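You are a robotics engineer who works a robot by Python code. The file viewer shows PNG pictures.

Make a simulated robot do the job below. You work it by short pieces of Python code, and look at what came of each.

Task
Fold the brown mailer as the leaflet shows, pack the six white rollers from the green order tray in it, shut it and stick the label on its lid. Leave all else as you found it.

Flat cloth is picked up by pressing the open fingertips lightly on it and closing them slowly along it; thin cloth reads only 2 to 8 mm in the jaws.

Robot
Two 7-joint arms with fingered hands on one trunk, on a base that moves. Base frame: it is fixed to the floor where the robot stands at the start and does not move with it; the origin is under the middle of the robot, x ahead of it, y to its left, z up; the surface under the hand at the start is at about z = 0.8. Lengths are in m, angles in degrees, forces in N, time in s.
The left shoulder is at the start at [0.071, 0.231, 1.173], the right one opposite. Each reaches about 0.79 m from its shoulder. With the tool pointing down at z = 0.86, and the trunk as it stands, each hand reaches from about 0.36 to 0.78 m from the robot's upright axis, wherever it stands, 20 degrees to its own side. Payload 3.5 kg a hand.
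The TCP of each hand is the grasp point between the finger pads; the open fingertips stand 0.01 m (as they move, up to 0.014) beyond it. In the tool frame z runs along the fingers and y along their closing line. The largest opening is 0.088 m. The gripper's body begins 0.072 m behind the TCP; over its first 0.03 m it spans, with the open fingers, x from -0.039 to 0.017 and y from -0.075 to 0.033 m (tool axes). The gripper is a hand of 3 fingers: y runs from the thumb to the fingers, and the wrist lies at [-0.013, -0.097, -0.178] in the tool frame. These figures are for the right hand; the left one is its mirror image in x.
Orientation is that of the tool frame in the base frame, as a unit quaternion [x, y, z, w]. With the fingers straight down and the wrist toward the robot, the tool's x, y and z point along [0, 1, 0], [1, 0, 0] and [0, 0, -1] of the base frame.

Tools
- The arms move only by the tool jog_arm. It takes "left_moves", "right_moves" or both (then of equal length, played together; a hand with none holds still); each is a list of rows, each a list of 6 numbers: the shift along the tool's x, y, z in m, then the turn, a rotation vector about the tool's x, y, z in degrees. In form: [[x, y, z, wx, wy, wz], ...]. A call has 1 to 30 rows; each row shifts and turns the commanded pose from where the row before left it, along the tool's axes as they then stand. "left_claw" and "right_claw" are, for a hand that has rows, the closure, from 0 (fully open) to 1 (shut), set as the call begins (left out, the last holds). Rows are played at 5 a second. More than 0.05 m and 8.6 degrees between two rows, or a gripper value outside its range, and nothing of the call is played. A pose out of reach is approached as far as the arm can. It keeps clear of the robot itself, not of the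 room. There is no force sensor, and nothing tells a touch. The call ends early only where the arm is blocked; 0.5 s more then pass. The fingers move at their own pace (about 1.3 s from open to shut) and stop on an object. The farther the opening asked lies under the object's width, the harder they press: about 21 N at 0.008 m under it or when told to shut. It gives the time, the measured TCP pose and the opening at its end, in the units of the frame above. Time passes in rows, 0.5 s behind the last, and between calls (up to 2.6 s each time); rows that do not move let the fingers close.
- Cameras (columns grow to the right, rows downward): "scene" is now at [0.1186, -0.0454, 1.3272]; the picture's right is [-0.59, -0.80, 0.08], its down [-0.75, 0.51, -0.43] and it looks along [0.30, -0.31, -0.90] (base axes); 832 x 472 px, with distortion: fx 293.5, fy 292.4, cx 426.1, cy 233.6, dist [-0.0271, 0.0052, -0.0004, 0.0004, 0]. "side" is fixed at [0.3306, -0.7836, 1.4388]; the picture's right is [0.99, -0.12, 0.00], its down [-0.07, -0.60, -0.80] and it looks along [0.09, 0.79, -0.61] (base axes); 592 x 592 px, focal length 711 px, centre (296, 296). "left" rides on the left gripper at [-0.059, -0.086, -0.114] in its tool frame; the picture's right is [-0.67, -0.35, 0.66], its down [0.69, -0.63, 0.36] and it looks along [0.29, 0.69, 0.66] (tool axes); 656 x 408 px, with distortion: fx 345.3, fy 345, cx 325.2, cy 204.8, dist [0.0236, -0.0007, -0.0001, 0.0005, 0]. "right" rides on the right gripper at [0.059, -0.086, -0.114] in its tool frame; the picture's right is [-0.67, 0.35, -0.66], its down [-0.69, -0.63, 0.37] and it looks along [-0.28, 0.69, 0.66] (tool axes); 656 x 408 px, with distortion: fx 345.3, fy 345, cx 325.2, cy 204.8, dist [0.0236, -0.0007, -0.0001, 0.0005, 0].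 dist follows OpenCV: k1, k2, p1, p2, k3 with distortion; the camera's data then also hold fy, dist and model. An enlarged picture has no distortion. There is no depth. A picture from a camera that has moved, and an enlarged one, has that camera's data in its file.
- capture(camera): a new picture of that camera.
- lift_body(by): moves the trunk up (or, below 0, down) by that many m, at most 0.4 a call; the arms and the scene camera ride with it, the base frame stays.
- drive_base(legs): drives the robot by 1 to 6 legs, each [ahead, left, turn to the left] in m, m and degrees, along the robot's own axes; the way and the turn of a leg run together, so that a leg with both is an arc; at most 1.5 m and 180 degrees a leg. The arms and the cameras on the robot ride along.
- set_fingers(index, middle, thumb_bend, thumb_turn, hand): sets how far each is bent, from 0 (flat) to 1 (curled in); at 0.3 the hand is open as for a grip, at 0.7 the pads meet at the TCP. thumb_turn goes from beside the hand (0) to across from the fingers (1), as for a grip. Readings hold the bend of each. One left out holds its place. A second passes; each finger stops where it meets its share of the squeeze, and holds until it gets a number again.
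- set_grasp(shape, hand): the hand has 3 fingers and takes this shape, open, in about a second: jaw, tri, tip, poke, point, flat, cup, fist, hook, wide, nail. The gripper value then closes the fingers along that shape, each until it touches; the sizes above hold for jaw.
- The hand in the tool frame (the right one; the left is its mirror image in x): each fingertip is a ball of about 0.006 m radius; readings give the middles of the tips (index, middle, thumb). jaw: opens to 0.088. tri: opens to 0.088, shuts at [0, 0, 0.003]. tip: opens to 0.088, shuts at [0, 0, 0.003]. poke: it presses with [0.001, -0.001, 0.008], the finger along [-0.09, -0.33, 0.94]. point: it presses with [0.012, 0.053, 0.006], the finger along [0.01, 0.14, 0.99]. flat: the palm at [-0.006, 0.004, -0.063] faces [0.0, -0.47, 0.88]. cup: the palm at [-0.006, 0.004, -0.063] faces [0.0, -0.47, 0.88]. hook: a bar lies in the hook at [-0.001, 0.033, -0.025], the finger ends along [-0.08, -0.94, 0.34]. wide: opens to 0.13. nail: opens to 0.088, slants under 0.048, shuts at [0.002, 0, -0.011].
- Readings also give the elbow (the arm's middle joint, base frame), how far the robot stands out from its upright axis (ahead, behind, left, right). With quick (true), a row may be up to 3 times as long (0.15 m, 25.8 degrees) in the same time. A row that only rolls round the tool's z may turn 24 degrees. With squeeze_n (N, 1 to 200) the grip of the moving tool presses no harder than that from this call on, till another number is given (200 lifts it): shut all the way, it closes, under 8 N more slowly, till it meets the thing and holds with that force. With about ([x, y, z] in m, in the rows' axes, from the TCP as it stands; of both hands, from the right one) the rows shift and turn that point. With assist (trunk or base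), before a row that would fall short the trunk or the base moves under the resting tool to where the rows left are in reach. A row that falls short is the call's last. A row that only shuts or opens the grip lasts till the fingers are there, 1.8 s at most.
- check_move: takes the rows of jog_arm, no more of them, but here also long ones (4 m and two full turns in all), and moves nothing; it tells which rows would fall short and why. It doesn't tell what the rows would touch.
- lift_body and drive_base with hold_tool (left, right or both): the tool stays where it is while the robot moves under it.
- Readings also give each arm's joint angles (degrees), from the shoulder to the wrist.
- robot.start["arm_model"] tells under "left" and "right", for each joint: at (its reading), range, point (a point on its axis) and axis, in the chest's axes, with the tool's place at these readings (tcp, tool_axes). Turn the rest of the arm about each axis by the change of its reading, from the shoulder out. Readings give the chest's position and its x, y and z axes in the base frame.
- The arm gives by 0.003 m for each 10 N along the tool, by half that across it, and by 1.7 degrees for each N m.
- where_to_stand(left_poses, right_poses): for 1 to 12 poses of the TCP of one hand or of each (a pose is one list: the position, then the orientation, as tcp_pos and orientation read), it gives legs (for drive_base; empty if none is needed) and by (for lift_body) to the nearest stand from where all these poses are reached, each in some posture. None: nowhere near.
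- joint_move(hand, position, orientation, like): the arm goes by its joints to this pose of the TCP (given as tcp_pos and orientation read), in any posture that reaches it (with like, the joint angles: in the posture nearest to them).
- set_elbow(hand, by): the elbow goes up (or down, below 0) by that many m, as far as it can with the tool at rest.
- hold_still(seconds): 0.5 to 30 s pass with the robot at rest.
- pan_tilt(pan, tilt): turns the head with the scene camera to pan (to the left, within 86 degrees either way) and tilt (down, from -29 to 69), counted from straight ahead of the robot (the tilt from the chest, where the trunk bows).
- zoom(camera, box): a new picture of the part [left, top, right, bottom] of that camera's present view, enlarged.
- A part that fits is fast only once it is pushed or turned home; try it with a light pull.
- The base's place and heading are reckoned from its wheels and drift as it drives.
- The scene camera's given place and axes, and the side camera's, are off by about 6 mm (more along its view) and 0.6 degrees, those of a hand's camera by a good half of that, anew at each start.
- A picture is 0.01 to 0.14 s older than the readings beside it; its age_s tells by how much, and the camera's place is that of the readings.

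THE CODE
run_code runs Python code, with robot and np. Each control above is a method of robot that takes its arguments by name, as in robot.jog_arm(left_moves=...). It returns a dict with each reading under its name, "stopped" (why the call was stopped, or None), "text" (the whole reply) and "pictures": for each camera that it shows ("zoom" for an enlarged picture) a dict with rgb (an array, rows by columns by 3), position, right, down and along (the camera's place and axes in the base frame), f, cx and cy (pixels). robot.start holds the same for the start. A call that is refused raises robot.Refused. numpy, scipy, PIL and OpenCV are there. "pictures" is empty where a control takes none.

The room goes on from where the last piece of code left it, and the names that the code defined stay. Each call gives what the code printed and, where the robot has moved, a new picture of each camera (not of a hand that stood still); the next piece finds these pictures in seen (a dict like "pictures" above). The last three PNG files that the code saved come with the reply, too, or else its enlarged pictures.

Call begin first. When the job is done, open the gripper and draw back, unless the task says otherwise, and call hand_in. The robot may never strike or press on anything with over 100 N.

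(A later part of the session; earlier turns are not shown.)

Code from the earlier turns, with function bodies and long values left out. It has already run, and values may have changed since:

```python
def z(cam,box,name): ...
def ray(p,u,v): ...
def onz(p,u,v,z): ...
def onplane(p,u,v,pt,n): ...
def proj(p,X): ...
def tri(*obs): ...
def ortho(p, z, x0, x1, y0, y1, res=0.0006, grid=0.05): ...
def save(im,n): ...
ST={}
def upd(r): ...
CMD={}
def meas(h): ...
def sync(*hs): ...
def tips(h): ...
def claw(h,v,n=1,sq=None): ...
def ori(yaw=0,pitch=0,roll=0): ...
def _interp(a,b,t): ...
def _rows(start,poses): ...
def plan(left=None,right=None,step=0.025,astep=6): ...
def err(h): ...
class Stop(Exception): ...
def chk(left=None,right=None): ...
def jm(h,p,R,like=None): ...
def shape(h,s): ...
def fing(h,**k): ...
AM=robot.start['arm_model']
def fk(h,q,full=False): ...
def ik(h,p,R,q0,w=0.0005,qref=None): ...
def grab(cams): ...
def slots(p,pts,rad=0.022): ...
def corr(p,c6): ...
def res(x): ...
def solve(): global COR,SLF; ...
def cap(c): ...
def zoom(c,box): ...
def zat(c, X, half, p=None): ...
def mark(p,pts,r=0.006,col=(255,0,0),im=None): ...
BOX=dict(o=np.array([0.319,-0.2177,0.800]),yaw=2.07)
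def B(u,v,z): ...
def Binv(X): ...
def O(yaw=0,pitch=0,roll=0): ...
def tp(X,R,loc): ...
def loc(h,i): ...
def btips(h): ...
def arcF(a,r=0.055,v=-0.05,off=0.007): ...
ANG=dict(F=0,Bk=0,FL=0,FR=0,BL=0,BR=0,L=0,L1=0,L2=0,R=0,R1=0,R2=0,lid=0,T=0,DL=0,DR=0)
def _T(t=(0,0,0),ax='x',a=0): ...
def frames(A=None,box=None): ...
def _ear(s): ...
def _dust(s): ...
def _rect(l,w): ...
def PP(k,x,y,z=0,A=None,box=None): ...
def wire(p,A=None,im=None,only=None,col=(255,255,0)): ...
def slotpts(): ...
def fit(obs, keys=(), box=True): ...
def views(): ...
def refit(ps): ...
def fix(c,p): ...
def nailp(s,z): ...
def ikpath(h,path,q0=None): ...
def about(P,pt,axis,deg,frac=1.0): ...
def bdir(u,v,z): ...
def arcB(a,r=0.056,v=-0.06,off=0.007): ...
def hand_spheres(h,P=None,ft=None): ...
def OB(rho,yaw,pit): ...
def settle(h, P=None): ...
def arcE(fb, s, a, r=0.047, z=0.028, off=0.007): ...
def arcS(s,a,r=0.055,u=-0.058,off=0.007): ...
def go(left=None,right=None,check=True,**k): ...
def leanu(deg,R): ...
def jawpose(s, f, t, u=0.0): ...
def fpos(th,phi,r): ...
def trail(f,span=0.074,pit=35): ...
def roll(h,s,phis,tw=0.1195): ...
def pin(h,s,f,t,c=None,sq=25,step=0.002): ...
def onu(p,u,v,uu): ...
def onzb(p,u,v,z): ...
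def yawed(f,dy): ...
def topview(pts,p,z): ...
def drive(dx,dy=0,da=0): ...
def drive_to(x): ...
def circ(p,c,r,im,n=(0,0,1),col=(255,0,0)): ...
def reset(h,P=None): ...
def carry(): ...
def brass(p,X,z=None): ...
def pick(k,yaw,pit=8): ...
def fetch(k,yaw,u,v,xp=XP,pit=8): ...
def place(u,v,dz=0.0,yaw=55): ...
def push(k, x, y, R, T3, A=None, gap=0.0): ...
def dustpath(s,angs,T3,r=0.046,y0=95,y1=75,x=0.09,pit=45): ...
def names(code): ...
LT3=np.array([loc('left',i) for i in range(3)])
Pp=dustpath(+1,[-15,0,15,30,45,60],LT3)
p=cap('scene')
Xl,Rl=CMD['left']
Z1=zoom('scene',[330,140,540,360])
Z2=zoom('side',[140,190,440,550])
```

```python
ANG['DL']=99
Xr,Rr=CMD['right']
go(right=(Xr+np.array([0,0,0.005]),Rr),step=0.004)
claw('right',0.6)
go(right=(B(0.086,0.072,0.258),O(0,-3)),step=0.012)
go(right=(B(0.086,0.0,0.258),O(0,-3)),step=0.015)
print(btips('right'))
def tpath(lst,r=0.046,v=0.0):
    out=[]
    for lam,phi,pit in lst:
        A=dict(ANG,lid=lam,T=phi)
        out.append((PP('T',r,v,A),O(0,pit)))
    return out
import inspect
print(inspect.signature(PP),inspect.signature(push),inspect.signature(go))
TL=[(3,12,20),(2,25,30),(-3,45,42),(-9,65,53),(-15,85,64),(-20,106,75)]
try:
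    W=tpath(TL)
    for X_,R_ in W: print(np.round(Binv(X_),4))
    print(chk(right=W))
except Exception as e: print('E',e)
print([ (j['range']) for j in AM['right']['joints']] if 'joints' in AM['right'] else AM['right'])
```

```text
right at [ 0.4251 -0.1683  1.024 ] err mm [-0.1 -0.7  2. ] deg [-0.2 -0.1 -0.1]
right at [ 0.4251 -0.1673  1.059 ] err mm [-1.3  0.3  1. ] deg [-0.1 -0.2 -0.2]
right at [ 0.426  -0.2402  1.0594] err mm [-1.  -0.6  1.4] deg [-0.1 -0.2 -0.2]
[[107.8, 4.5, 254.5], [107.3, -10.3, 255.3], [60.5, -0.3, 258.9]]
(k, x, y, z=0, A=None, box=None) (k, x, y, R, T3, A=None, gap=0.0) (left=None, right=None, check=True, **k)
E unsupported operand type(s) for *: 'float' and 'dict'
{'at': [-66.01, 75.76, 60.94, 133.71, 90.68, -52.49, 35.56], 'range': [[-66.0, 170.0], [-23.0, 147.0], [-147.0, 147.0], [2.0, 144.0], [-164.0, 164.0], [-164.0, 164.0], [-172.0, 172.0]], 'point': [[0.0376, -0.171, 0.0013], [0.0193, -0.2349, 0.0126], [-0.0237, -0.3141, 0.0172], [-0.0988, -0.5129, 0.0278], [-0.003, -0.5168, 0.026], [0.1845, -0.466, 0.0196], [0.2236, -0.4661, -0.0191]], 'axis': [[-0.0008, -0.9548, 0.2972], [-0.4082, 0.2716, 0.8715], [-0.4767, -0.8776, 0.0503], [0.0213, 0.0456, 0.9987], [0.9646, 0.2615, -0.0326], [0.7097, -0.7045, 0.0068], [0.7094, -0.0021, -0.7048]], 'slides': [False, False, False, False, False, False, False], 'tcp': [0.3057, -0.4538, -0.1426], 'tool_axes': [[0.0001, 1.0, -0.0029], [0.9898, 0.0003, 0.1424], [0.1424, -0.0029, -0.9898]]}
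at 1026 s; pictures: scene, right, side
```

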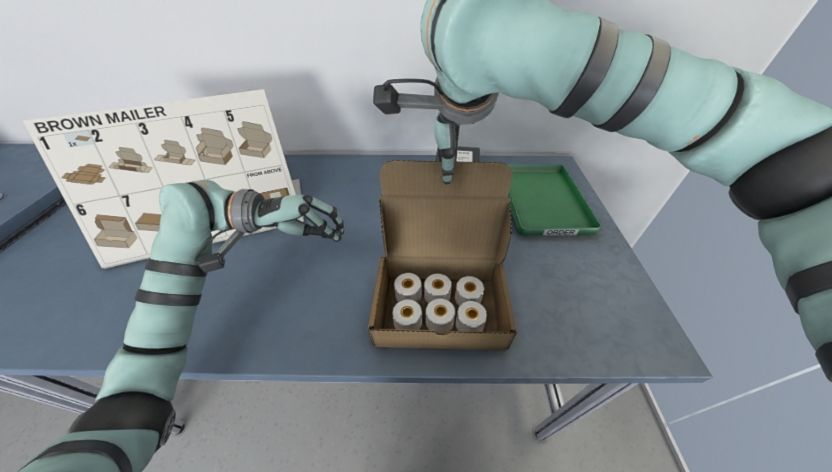

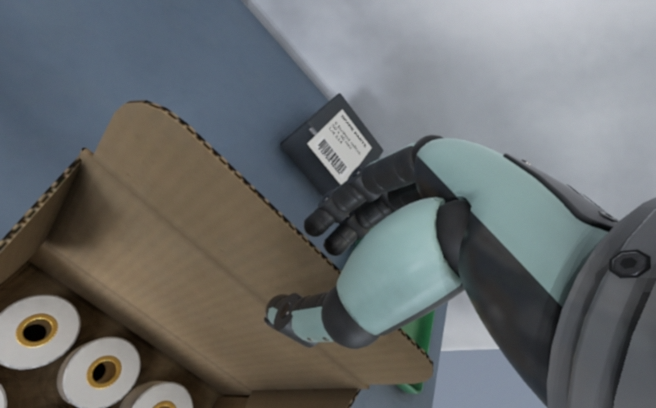

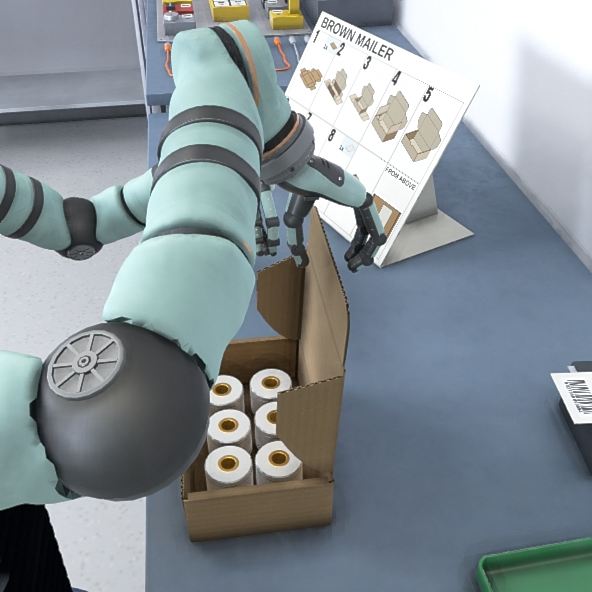

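```python
def tpath(lst,r=0.046,v=0.0):
    out=[]
    for lam,phi,pit in lst:
        A=dict(ANG,lid=lam,T=phi)
        out.append((PP('T',r,v,0,A),O(0,pit)))
    return out
TL=[(3,12,20),(2,25,30),(-3,45,42),(-9,65,53),(-15,85,64),(-20,106,75)]
W=tpath(TL)
for X_,R_ in W: print(np.round(Binv(X_),4))
print(chk(right=W))
print(ST['right_joint angles'],ST['right_elbow'])
Z1=zoom('scene',[330,140,540,360]); Z2=zoom('side',[140,190,440,550])
save(Z1['rgb'],'z1.png'); save(Z2['rgb'],'z2.png')
for nm,pt in [('Ftl',('F',.0665,-.111)),('Ftr',('F',.0665,.111)),('Bktl',('Bk',.068,.111)),('lidl',('lid',.139,.1025)),('lidr',('lid',.139,-.1025)),('DRtip',('DR',.058,.113)),('DLtip',('DL',.058,-.113))]:
    print(nm,np.round(proj(Z1,PP(*pt))),np.round(proj(Z2,PP(*pt))))
```

```text
[0.0603 0.     0.2527]
[0.0536 0.     0.2496]
[ 0.0556 -0.      0.2426]
[0.0624 0.     0.2324]
[0.0712 0.     0.2191]
[0.0796 0.     0.2027]
every row is in reach
right fingertips at the last pose, as now bent (base frame): [[0.429, -0.235, 1.026], [0.429, -0.25, 1.026], [0.416, -0.24, 0.981]]
[106.0, 41.0, -61.1, 94.8, 107.8, -118.7, 114.9] [0.2628, -0.5251, 1.1705]
Ftl [[276. 407.]] [[115. 263.]]
Ftr [[585. 417.]] [[117. 514.]]
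Bktl [[303. 250.]] [[313. 244.]]
lidl [[296. 119.]] [[328.  94.]]
lidr [[577. 125.]] [[384. 305.]]
DRtip [[579. 205.]] [[273. 340.]]
DLtip [[301. 198.]] [[242. 136.]]
at 1029 s; pictures: scene, side, z1.png, z2.png
```

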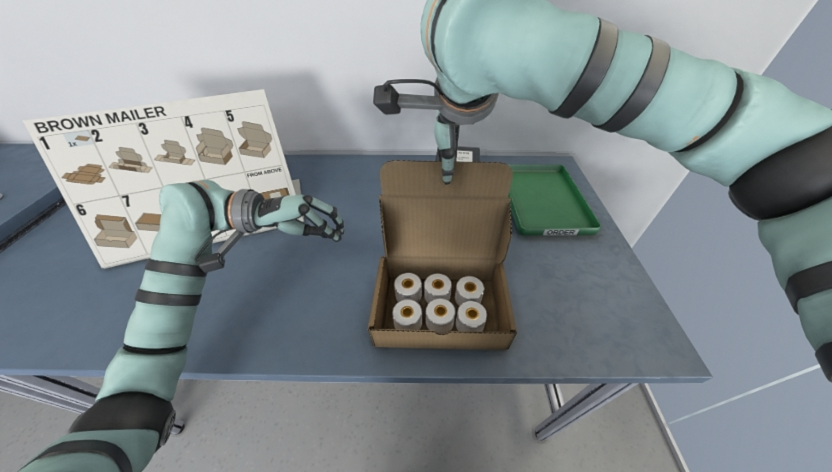

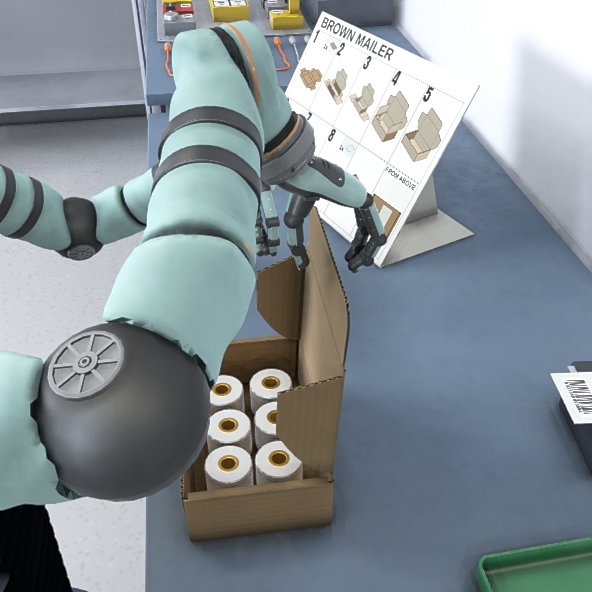

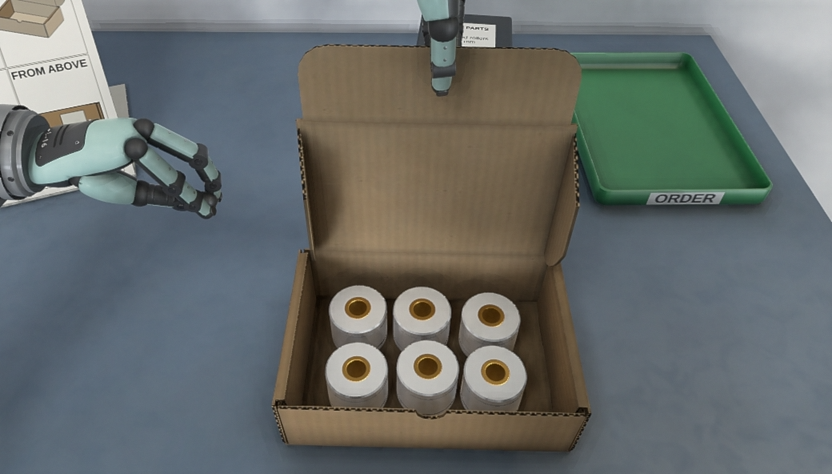

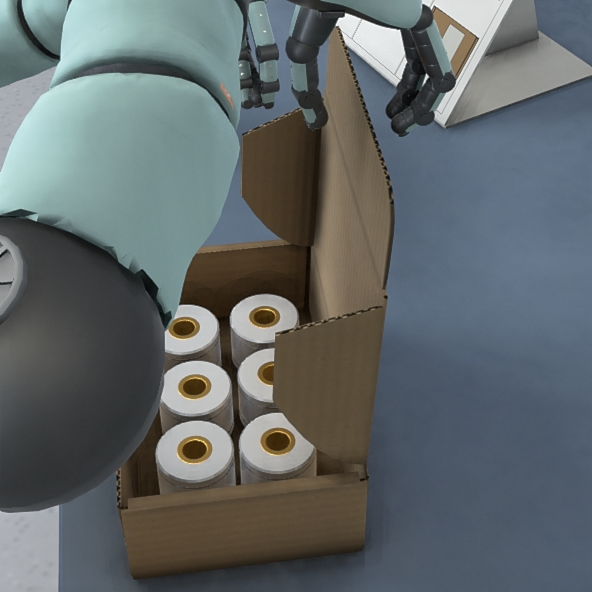

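```python
BOX['o']=BOX['o']+np.array([0.0013,0,0])
go(right=tpath([(-1.7,0,-3)]),step=0.005)
claw('right',0.85); claw('right',1.0)
print(btips('right'),err('right'))
r=go(right=tpath([(1,5,10),(3,12,20),(3,18,25),(2,25,30),(0,35,36),(-3,45,42)]),step=0.004,astep=2.5)
print(btips('right'),err('right'))
for c in ['left','side']:
    p=cap(c)
    save(wire(p,dict(ANG,lid=-3,T=45),only=['lid','T','F','Bk','DL','DR']),c+'_w.png')
```

```text
right at [ 0.4278 -0.2394  1.0549] err mm [0.5 0.2 1.3] deg [-0.1 -0.  -0.2]
[[89.7, 5.3, 251.7], [91.2, -9.0, 251.8], [79.0, 0.3, 252.7]] (array([0.0004, 0.0003, 0.0016]), array([-0.1531, -0.0839, -0.1971]))
right at [ 0.3948 -0.2398  1.0491] err mm [-3.1  0.1  6.5] deg [ 0.3 -0.2  0.4]
[[59.4, 4.2, 251.7], [60.5, -4.8, 251.0], [50.7, -0.6, 246.5]] (array([-0.0031,  0.0001,  0.0065]), array([ 0.2692, -0.2018,  0.359 ]))
at 1041 s; pictures: scene, right, side, left_w.png, side_w.png
```

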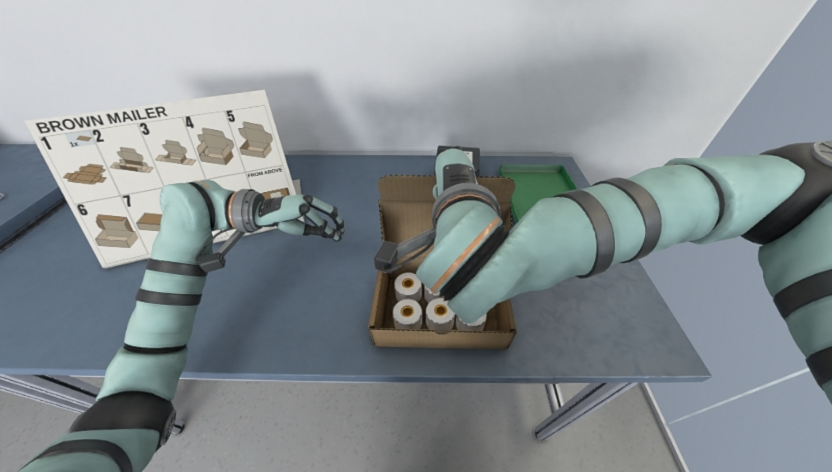

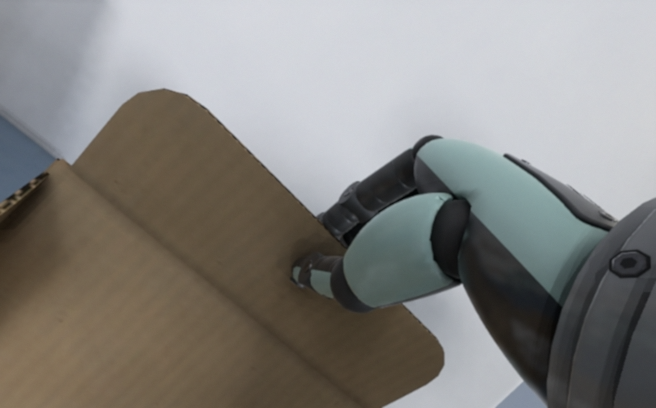

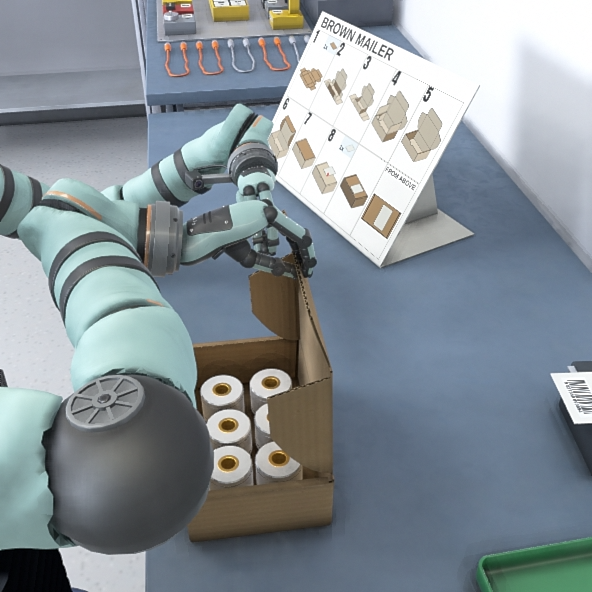

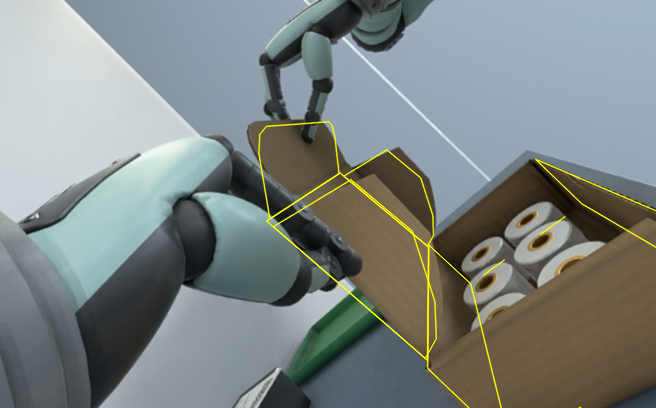

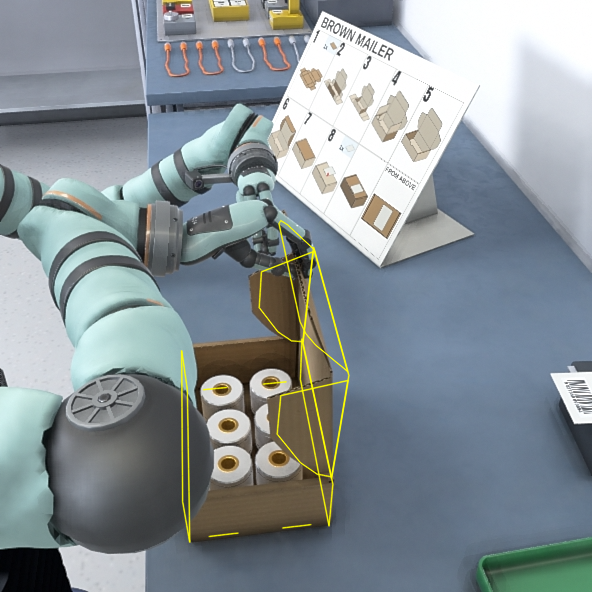

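```python
Z1=zoom('left',[200,40,480,260]); Z2=zoom('side',[220,190,400,420]); Z3=cap('right')
save(Z1['rgb'],'z1.png'); save(Z2['rgb'],'z2.png')
for lam,phi in [(5,10),(5,20),(3,25)]:
    A=dict(ANG,lid=lam,T=phi)
    print(lam,phi)
    for nm,pt in [('lidl',('lid',.139,.1025)),('lidr',('lid',.139,-.1025)),('Ttl',('T',.062,.08)),('Ttr',('T',.062,-.08)),('DRtip',('DR',.058,.113)),('DLtip',('DL',.058,-.113))]:
        Xp=PP(*pt,0,A)
        print(' ',nm,np.round(proj(Z1,Xp)),np.round(proj(Z2,Xp)),np.round(proj(Z3,Xp)))
save(wire(Z2,dict(ANG,lid=5,T=12),only=['lid','T','DL','DR']),'z2w.png')
```

```text
5 10
  lidl [[223. 301.]] [[259. 149.]] [[ 50. 163.]]
  lidr [[348. 226.]] [[339. 481.]] [[377. 426.]]
  Ttl [[155. 148.]] [[231.  56.]] [[199.  98.]]
  Ttr [[285. 144.]] [[289. 304.]] [[445. 344.]]
  DRtip [[444. 194.]] [[175. 549.]] [[364. 591.]]
  DLtip [[398. 243.]] [[134. 227.]] [[-138.  295.]]
5 20
  lidl [[223. 301.]] [[259. 149.]] [[ 50. 163.]]
  lidr [[348. 226.]] [[339. 481.]] [[377. 426.]]
  Ttl [[177. 134.]] [[205.  65.]] [[187. 102.]]
  Ttr [[300. 135.]] [[258. 315.]] [[451. 363.]]
  DRtip [[444. 194.]] [[175. 549.]] [[364. 591.]]
  DLtip [[398. 243.]] [[134. 227.]] [[-138.  295.]]
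3 25
  lidl [[214. 310.]] [[270. 148.]] [[ 58. 161.]]
  lidr [[343. 231.]] [[353. 479.]] [[375. 419.]]
  Ttl [[177. 140.]] [[210.  67.]] [[185. 105.]]
  Ttr [[299. 139.]] [[263. 317.]] [[448. 362.]]
  DRtip [[436. 196.]] [[185. 543.]] [[365. 575.]]
  DLtip [[385. 247.]] [[142. 222.]] [[-114.  282.]]
at 1044 s; pictures: z1.png, z2.png, z2w.png
```

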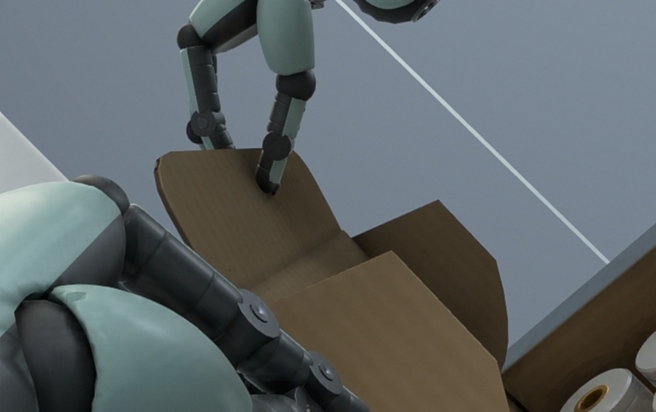

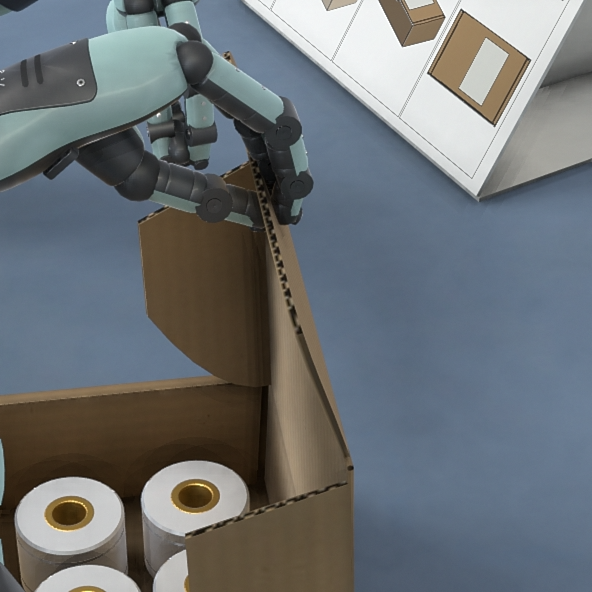

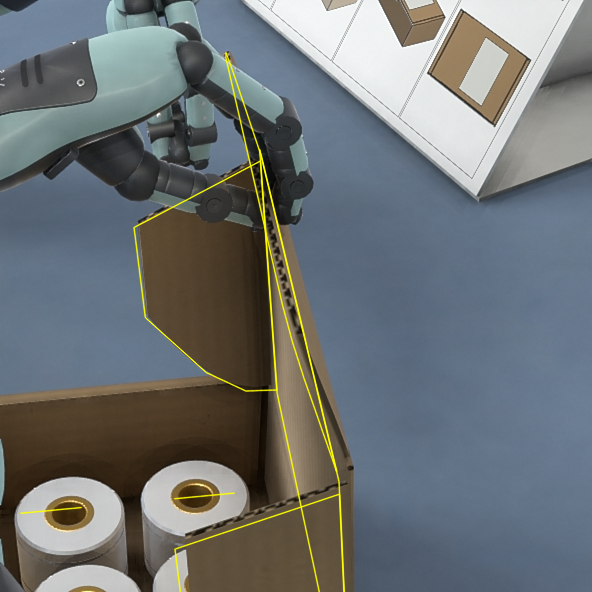

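```python
r=go(right=tpath([(-2,44,50),(-2,44,56)]),step=0.003,astep=2)
print(btips('right'),err('right'))
Z2=zoom('side',[220,190,400,420]); save(Z2['rgb'],'z2.png')
```

```text
right at [ 0.3943 -0.2397  1.0461] err mm [-1.2  0.2  3.3] deg [0.3 0.2 0.4]
[[57.8, 6.9, 250.8], [57.0, -7.6, 249.2], [51.4, 1.4, 241.5]] (array([-0.0012,  0.0002,  0.0033]), array([0.2671, 0.1898, 0.3512]))
at 1049 s; pictures: scene, right, side, z2.png
```

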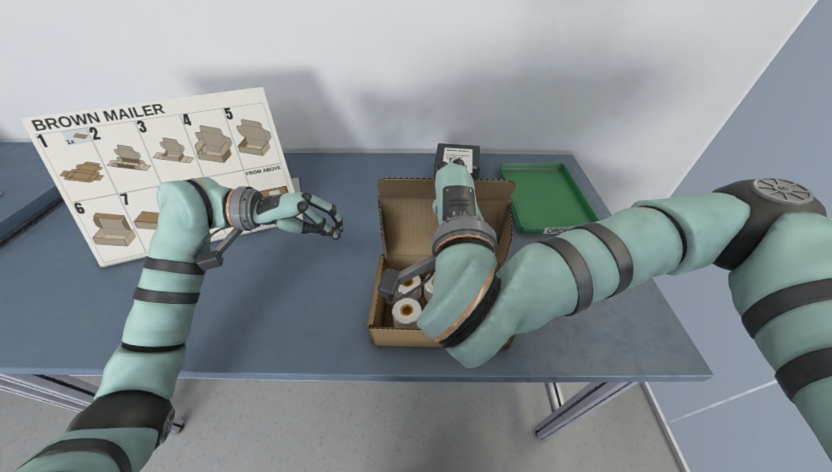

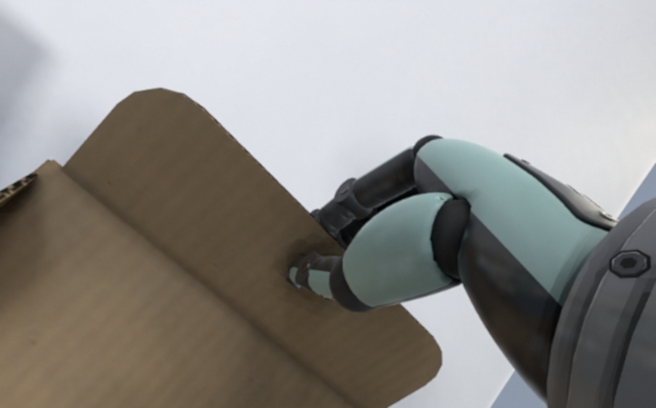

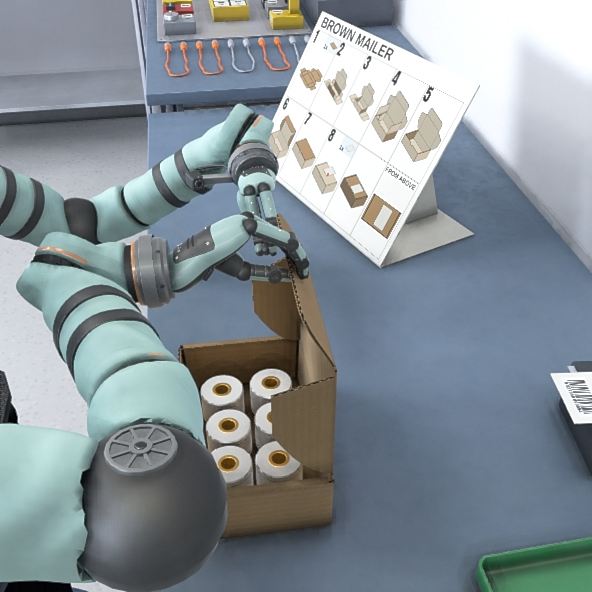

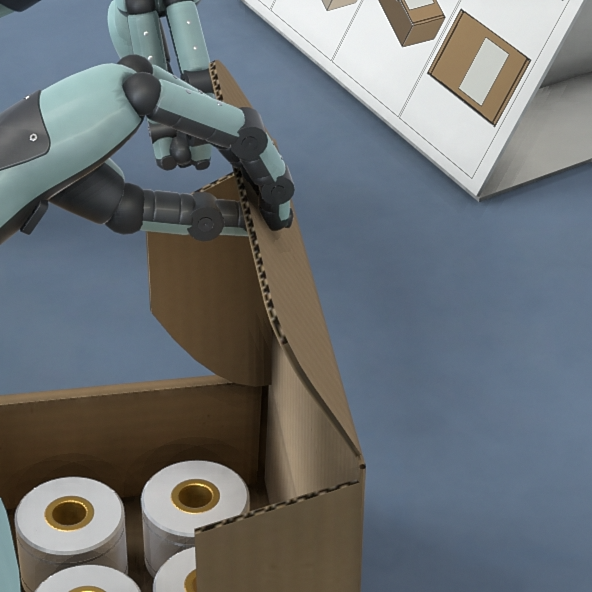

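```python
r=go(right=tpath([(-5,58,62),(-8,68,66),(-11,78,69)]),step=0.003,astep=2)
print(btips('right'),err('right'),ST['right_elbow'])
Z2=zoom('side',[160,190,420,550]); save(Z2['rgb'],'z2.png')
save(wire(Z2,dict(ANG,lid=-9,T=72),only=['lid','T','DL','DR','R']),'z2w.png')
for lam,phi in [(-9,72)]:
    A=dict(ANG,lid=lam,T=phi)
    for nm,pt in [('lidl',('lid',.139,.1025)),('lidr',('lid',.139,-.1025)),('Ttl',('T',.062,.08)),('Ttr',('T',.062,-.08)),('DRtip',('DR',.058,.113)),('DLtip',('DL',.058,-.113)),('Bktr',('Bk',.068,-.111)),('Ftr',('F',.0665,.111))]:
        Xp=PP(*pt,0,A)
        print(' ',nm,np.round(proj(Z2,Xp)))
```

```text
right at [ 0.4027 -0.2404  1.0291] err mm [-2.4 -0.6  5.3] deg [-0.2 -0.3  0. ]
[[65.6, 4.2, 232.5], [64.4, -8.4, 233.4], [60.9, 0.6, 224.5]] (array([-0.0024, -0.0006,  0.0053]), array([-0.1863, -0.3143,  0.0341])) [0.2576, -0.5338, 1.0378]
  lidl [[355.  94.]]
  lidr [[418. 304.]]
  Ttl [[278.  81.]]
  Ttr [[312. 244.]]
  DRtip [[303. 329.]]
  DLtip [[267. 127.]]
  Bktr [[366. 485.]]
  Ftr [[119. 513.]]
at 1054 s; pictures: scene, right, side, z2.png, z2w.png
```

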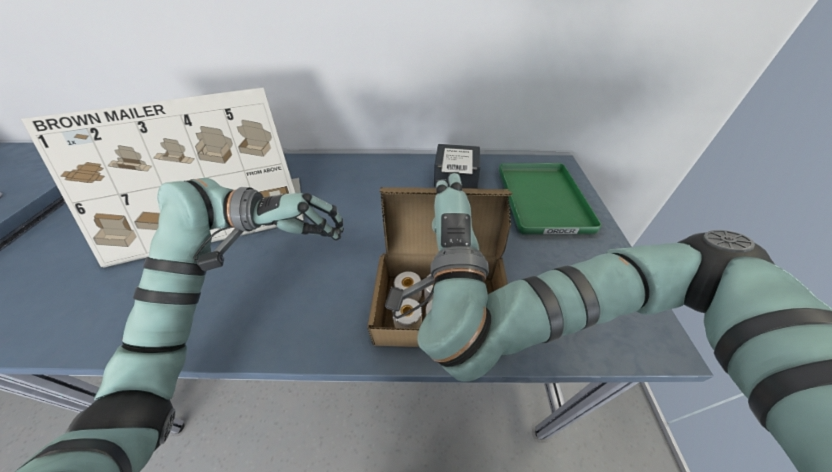

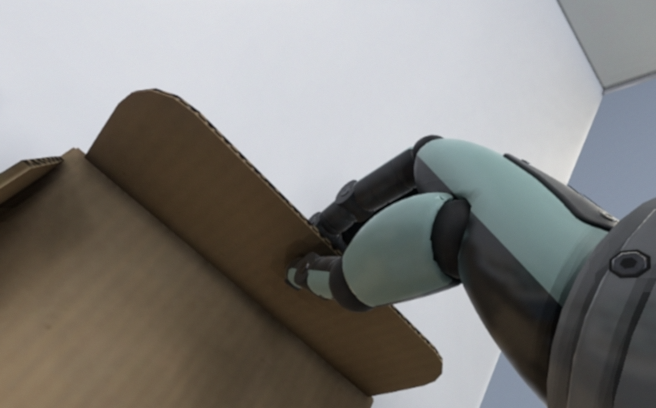

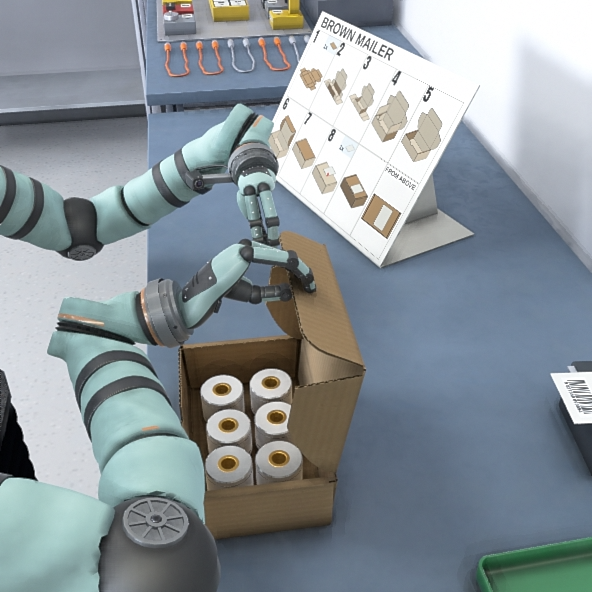

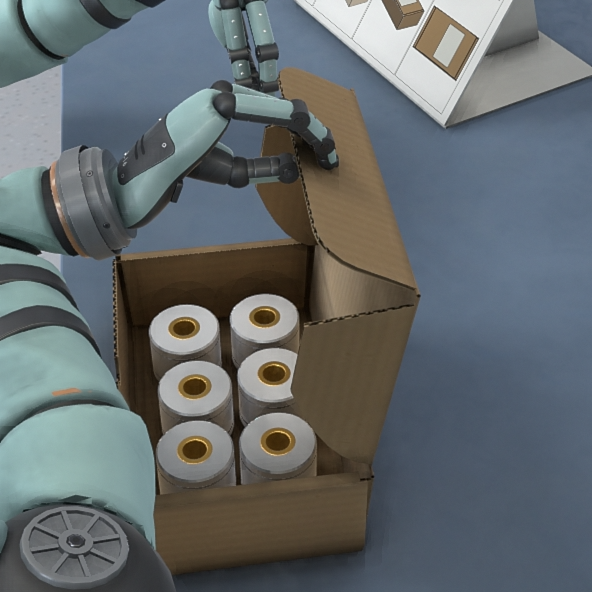

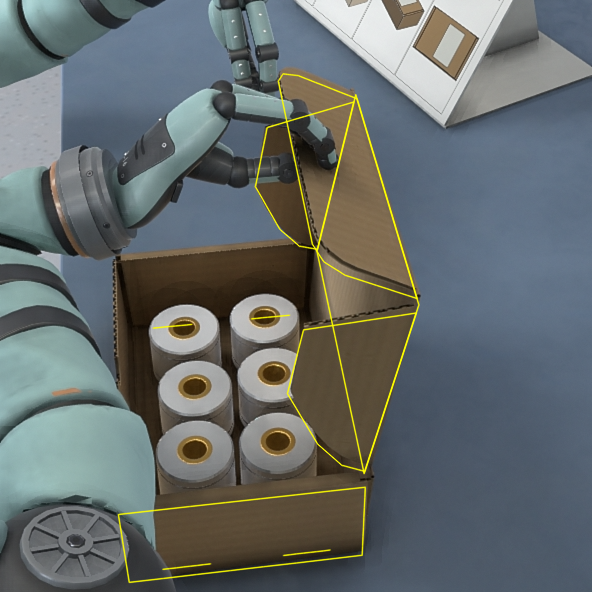

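```python
r=go(right=tpath([(-10,90,74),(-9,100,78),(-9,108,80)]),step=0.003,astep=2)
print(btips('right'),err('right'),ST['right_elbow'])
Z2=zoom('side',[160,190,420,550]); save(Z2['rgb'],'z2.png')
A=dict(ANG,lid=-8,T=100)
save(wire(Z2,A,only=['lid','T','DL','DR','R']),'z2w.png')
for nm,pt in [('lidl',('lid',.139,.1025)),('lidr',('lid',.139,-.1025)),('Ttl',('T',.062,.08)),('Ttr',('T',.062,-.08)),('DRtip',('DR',.058,.113)),('DLtip',('DL',.058,-.113)),('Bktr',('Bk',.068,-.111)),('Ftr',('F',.0665,.111))]:
    Xp=PP(*pt,0,A)
    print(' ',nm,np.round(proj(Z2,Xp)))
```

```text
right at [ 0.395  -0.2393  1.0043] err mm [-1.5  0.6  4.6] deg [-0.2 -0.2  0.3]
[[54.8, 7.0, 208.3], [55.0, -10.5, 209.0], [54.2, 1.0, 197.8]] (array([-0.0015,  0.0006,  0.0046]), array([-0.1573, -0.245 ,  0.2941])) [0.251, -0.5341, 1.0014]
  lidl [[352.  94.]]
  lidr [[414. 304.]]
  Ttl [[263. 120.]]
  Ttr [[294. 287.]]
  DRtip [[299. 331.]]
  DLtip [[264. 128.]]
  Bktr [[366. 485.]]
  Ftr [[119. 513.]]
at 1060 s; pictures: scene, right, side, z2.png, z2w.png
```

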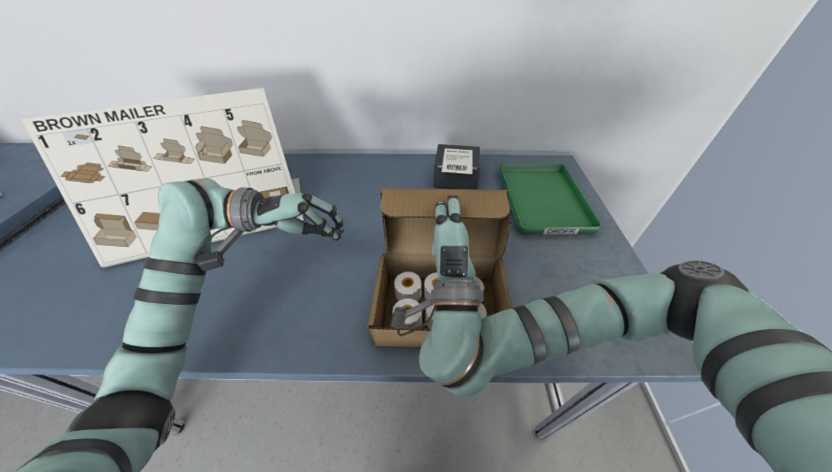

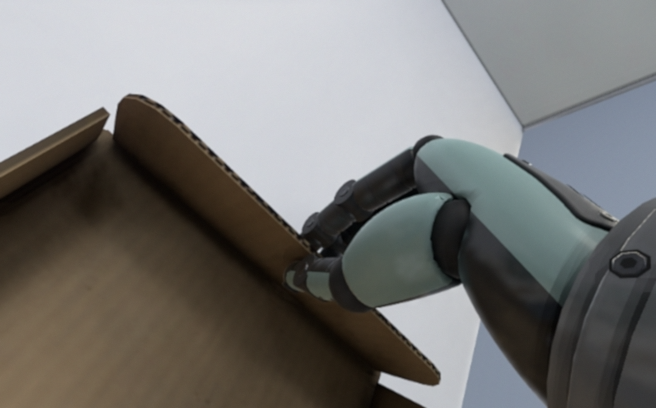

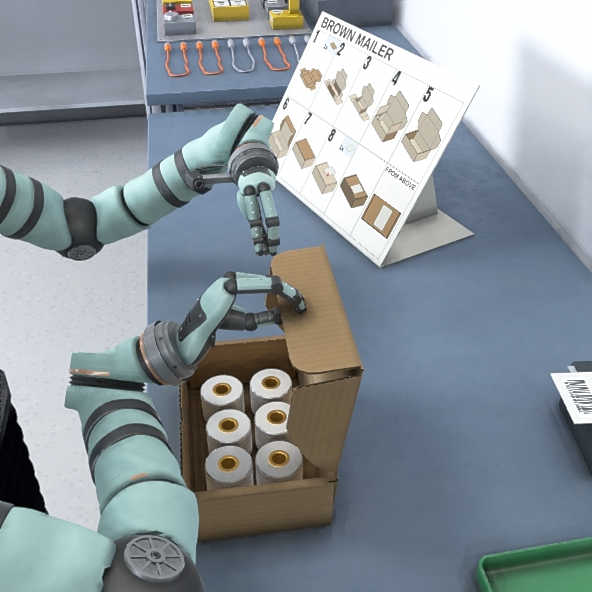

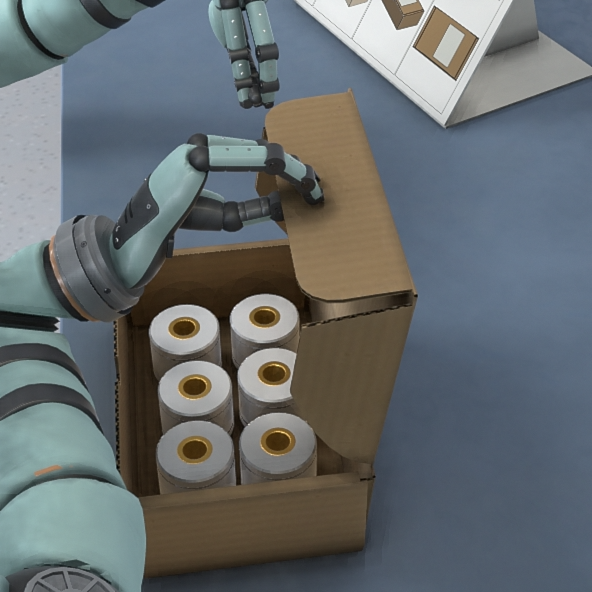

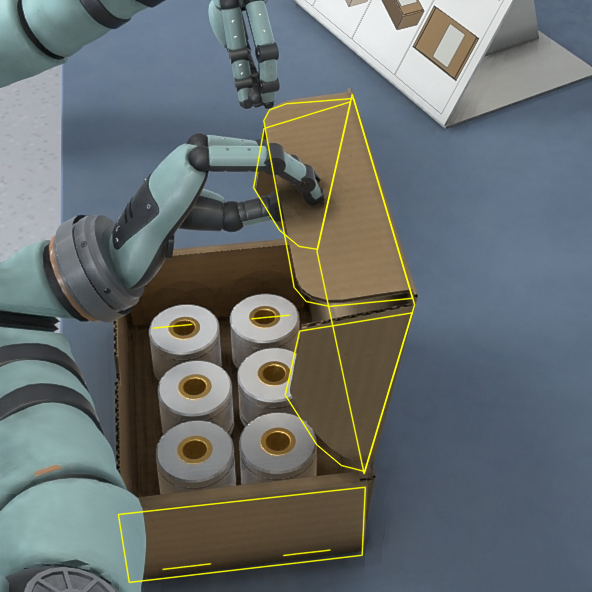

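```python
r=go(right=tpath([(-9,117,82)]),step=0.003,astep=2)
print(btips('right'),err('right'),ST['right_elbow'])
Z2=zoom('side',[160,190,420,550]); 
save(wire(Z2,dict(ANG,lid=-8,T=110),only=['lid','T','DL','DR','R']),'z2w.png')
for wp in [(-6,100,78),(-4,85,74),(-3,72,70)]:
    r=go(right=tpath([wp]),step=0.004,astep=2)
    print(wp,err('right'))
Z2=zoom('side',[160,190,420,550]); 
save(wire(Z2,dict(ANG,lid=-3,T=72),only=['lid','T','DL','DR','R']),'z3w.png')
```

```text
right at [ 0.3962 -0.2395  0.9992] err mm [-1.8  0.4  6.6] deg [ 0.1 -1.  -0. ]
[[56.4, 3.8, 204.3], [57.6, -10.3, 204.1], [55.7, 0.8, 192.8]] (array([-0.0018,  0.0004,  0.0066]), array([ 0.0974, -0.9505, -0.0151])) [0.2492, -0.5309, 0.9946]
right at [ 0.3883 -0.239   1.0075] err mm [-0.7  1.   2.6] deg [-0.1 -0.2  0.3]
(-6, 100, 78) (array([-0.0007,  0.001 ,  0.0026]), array([-0.0801, -0.2313,  0.3476]))
right at [ 0.3851 -0.2399  1.0177] err mm [0.2 0.1 1.9] deg [0.  0.  0.1]
(-4, 85, 74) (array([0.0002, 0.0001, 0.0019]), array([0.0308, 0.0335, 0.1066]))
right at [ 0.3855 -0.2395  1.0264] err mm [0.2 0.5 1.1] deg [-0.2 -0.1  0.3]
(-3, 72, 70) (array([0.0002, 0.0005, 0.0011]), array([-0.1989, -0.0779,  0.3243]))
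at 1069 s; pictures: scene, right, side, z2w.png, z3w.png
```

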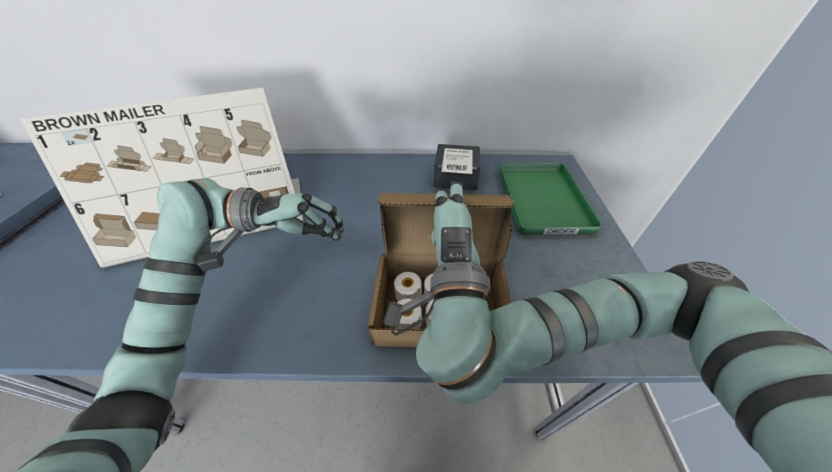

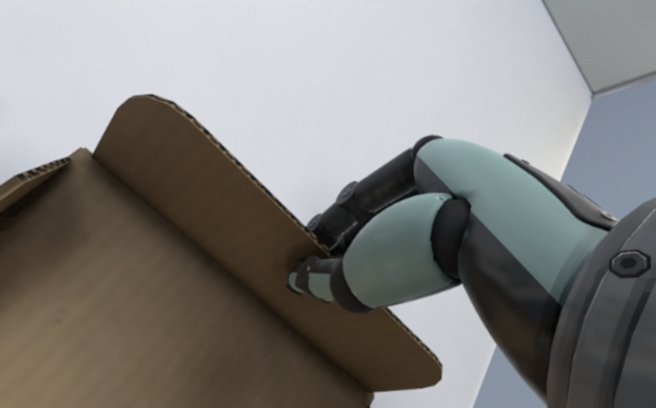

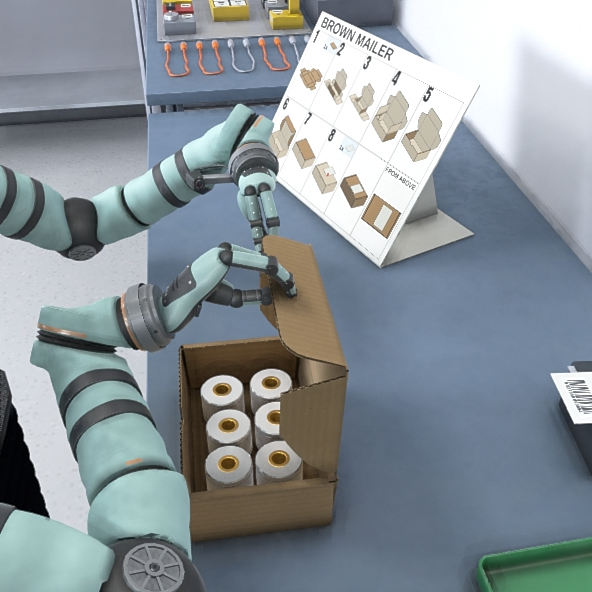

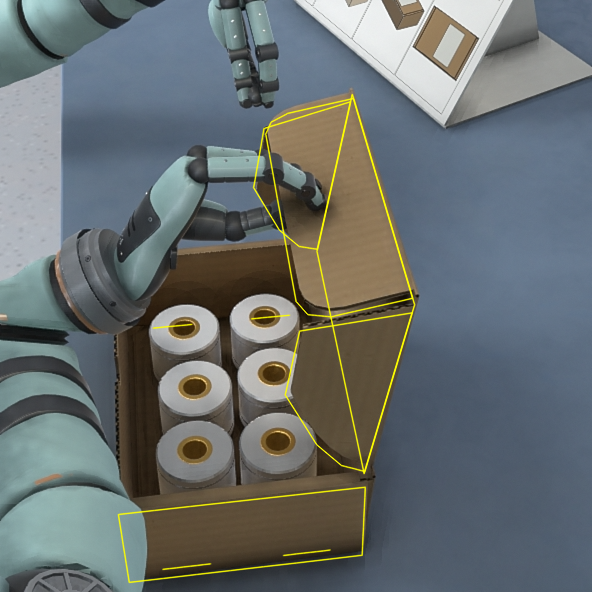

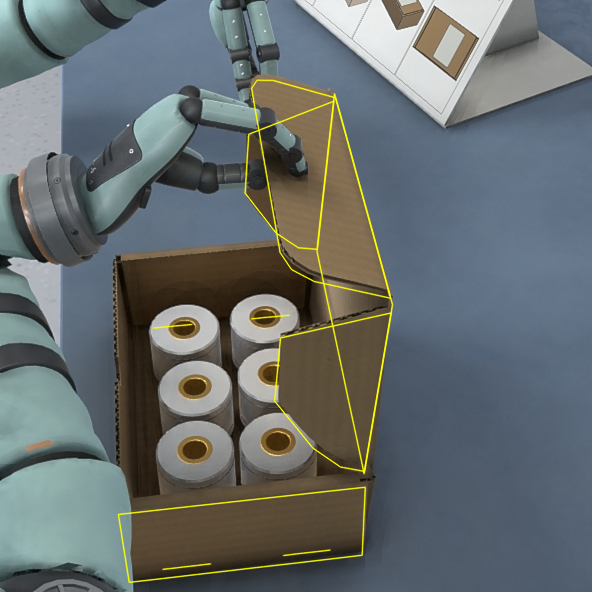

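```python
claw('right',0.62)
Xr,Rr=CMD['right']
go(right=(Xr+Rr.apply([0,0,-0.06]),Rr),step=0.012)
Xr,Rr=CMD['right']
go(right=(B(-0.06,-0.20,0.26),O(0,60)),step=0.025,astep=5)
ANG['lid']=-3; ANG['T']=68
Z1=zoom('scene',[330,140,540,360]); Z2=zoom('side',[140,190,440,550]); Z3=cap('left')
save(Z1['rgb'],'z1.png'); save(Z2['rgb'],'z2.png'); save(wire(Z1,ANG),'z1w.png')
for nm,pt in [('Ftl',('F',.0665,-.111)),('Ftr',('F',.0665,.111)),('Bktl',('Bk',.068,.111)),('Bktr',('Bk',.068,-.111)),('Fbr',('F',0,.111)),('Bkbr',('Bk',0,-.111)),('lidl',('lid',.139,.1025)),('lidr',('lid',.139,-.1025)),('DRtip',('DR',.058,.113)),('DLtip',('DL',.058,-.113)),('Tmid',('T',.062,0))]:
    print(nm,np.round(proj(Z1,PP(*pt))),np.round(proj(Z2,PP(*pt))),np.round(proj(Z3,PP(*pt))))
```

```text
right at [ 0.3278 -0.242   1.0482] err mm [-1.1 -1.5  2.4] deg [-0.2 -0.1  0.3]
NOT MOVED: ['right hand would fall short: row 1 (row 1: joint 4 at its end (1 is at the shoulder); short by 0.163 m and 8.0 degrees; the last pose is in reach with the trunk moved by 0.15 m; with assist the robot looks for a place from which the rows are in reach)']
Traceback (most recent call last):
  File "code126", line 5, in <module>
    go(right=(B(-0.06,-0.20,0.26),O(0,60)),step=0.025,astep=5)
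    ~~^^^^^^^^^^^^^^^^^^^^^^^^^^^^^^^^^^^^^^^^^^^^^^^^^^^^^^^^
  File "code66", line 8, in go
    if 'short' in t: print('NOT MOVED:',[l for l in t.split('\n') if 'short' in l]); raise Stop()
                                                                                     ^^^^^^^^^^^^
Stop
at 1076 s; pictures: scene, right, side
```

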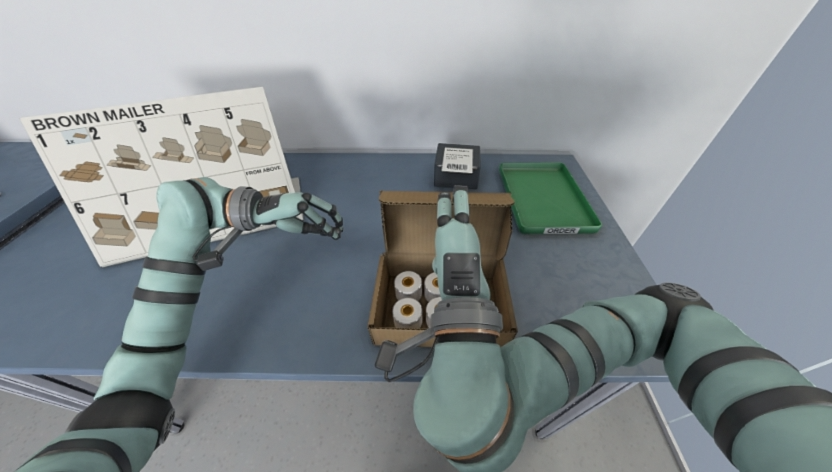

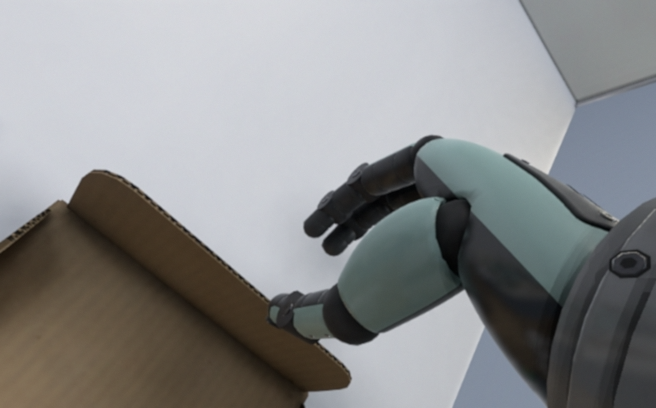

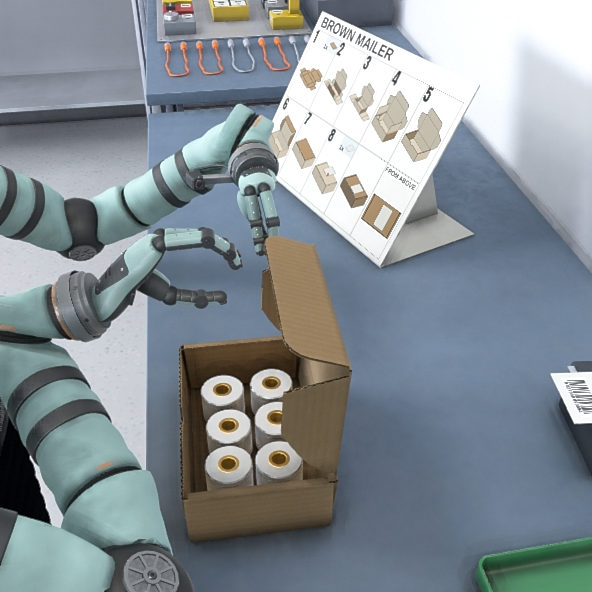

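```python
drive(-0.06,0,0)
print(btips('right'),btips('left'))
wr=[(B(-0.04,-0.12,0.24),O(20,42))]
print(chk(right=wr))
go(right=[(B(-0.05,-0.20,0.22),O(30,40))],step=0.025,astep=5,rc=1.0)
ANG['lid']=-3; ANG['T']=72
Z1=zoom('scene',[335,130,535,335]); Z2=zoom('side',[140,190,440,550]); Z3=cap('left')
save(Z1['rgb'],'z1.png'); save(Z2['rgb'],'z2.png'); save(wire(Z1,ANG),'z1w.png')
for nm,pt in [('Ftl',('F',.0665,-.111)),('Ftr',('F',.0665,.111)),('Bktl',('Bk',.068,.111)),('Bktr',('Bk',.068,-.111)),('Fbr',('F',0,.111)),('Bkbr',('Bk',0,-.111)),('lidl',('lid',.139,.1025)),('lidr',('lid',.139,-.1025)),('DRtip',('DR',.058,.113)),('DLtip',('DL',.058,-.113)),('Tmid',('T',.062,0))]:
    print(nm,np.round(proj(Z1,PP(*pt))),np.round(proj(Z2,PP(*pt))),np.round(proj(Z3,PP(*pt))))
```

```text
base [-0.1865, -0.242, 2.2]
[[-62.7, 1.4, 267.2], [-63.1, -12.5, 268.6], [-78.9, -4.5, 225.6]] [[-26.2, 169.2, 159.4], [-12.0, 166.4, 160.5], [-19.1, 168.4, 163.6]]
right hand would fall short: row 1 (row 1: joint 4 at its end (1 is at the shoulder); short by 0.088 m and 25.0 degrees; another posture of the arm reaches the last pose; with assist the robot looks for a place from which the rows are in reach)
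right fingertips at the last pose, as now bent (base frame): [[0.318, -0.349, 1.051], [0.324, -0.362, 1.052], [0.289, -0.366, 1.021]]
NOT MOVED: ['right hand would fall short: row 1 (row 1: joint 4 at its end (1 is at the shoulder); short by 0.166 m and 35.0 degrees; another posture of the arm reaches the last pose; with assist the robot looks for a place from which the rows are in reach)']
Traceback (most recent call last):
  File "code127", line 5, in <module>
    go(right=[(B(-0.05,-0.20,0.22),O(30,40))],step=0.025,astep=5,rc=1.0)
    ~~^^^^^^^^^^^^^^^^^^^^^^^^^^^^^^^^^^^^^^^^^^^^^^^^^^^^^^^^^^^^^^^^^^
  File "code66", line 8, in go
    if 'short' in t: print('NOT MOVED:',[l for l in t.split('\n') if 'short' in l]); raise Stop()
                                                                                     ^^^^^^^^^^^^
Stop
at 1081 s; pictures: scene, right, left, side
```

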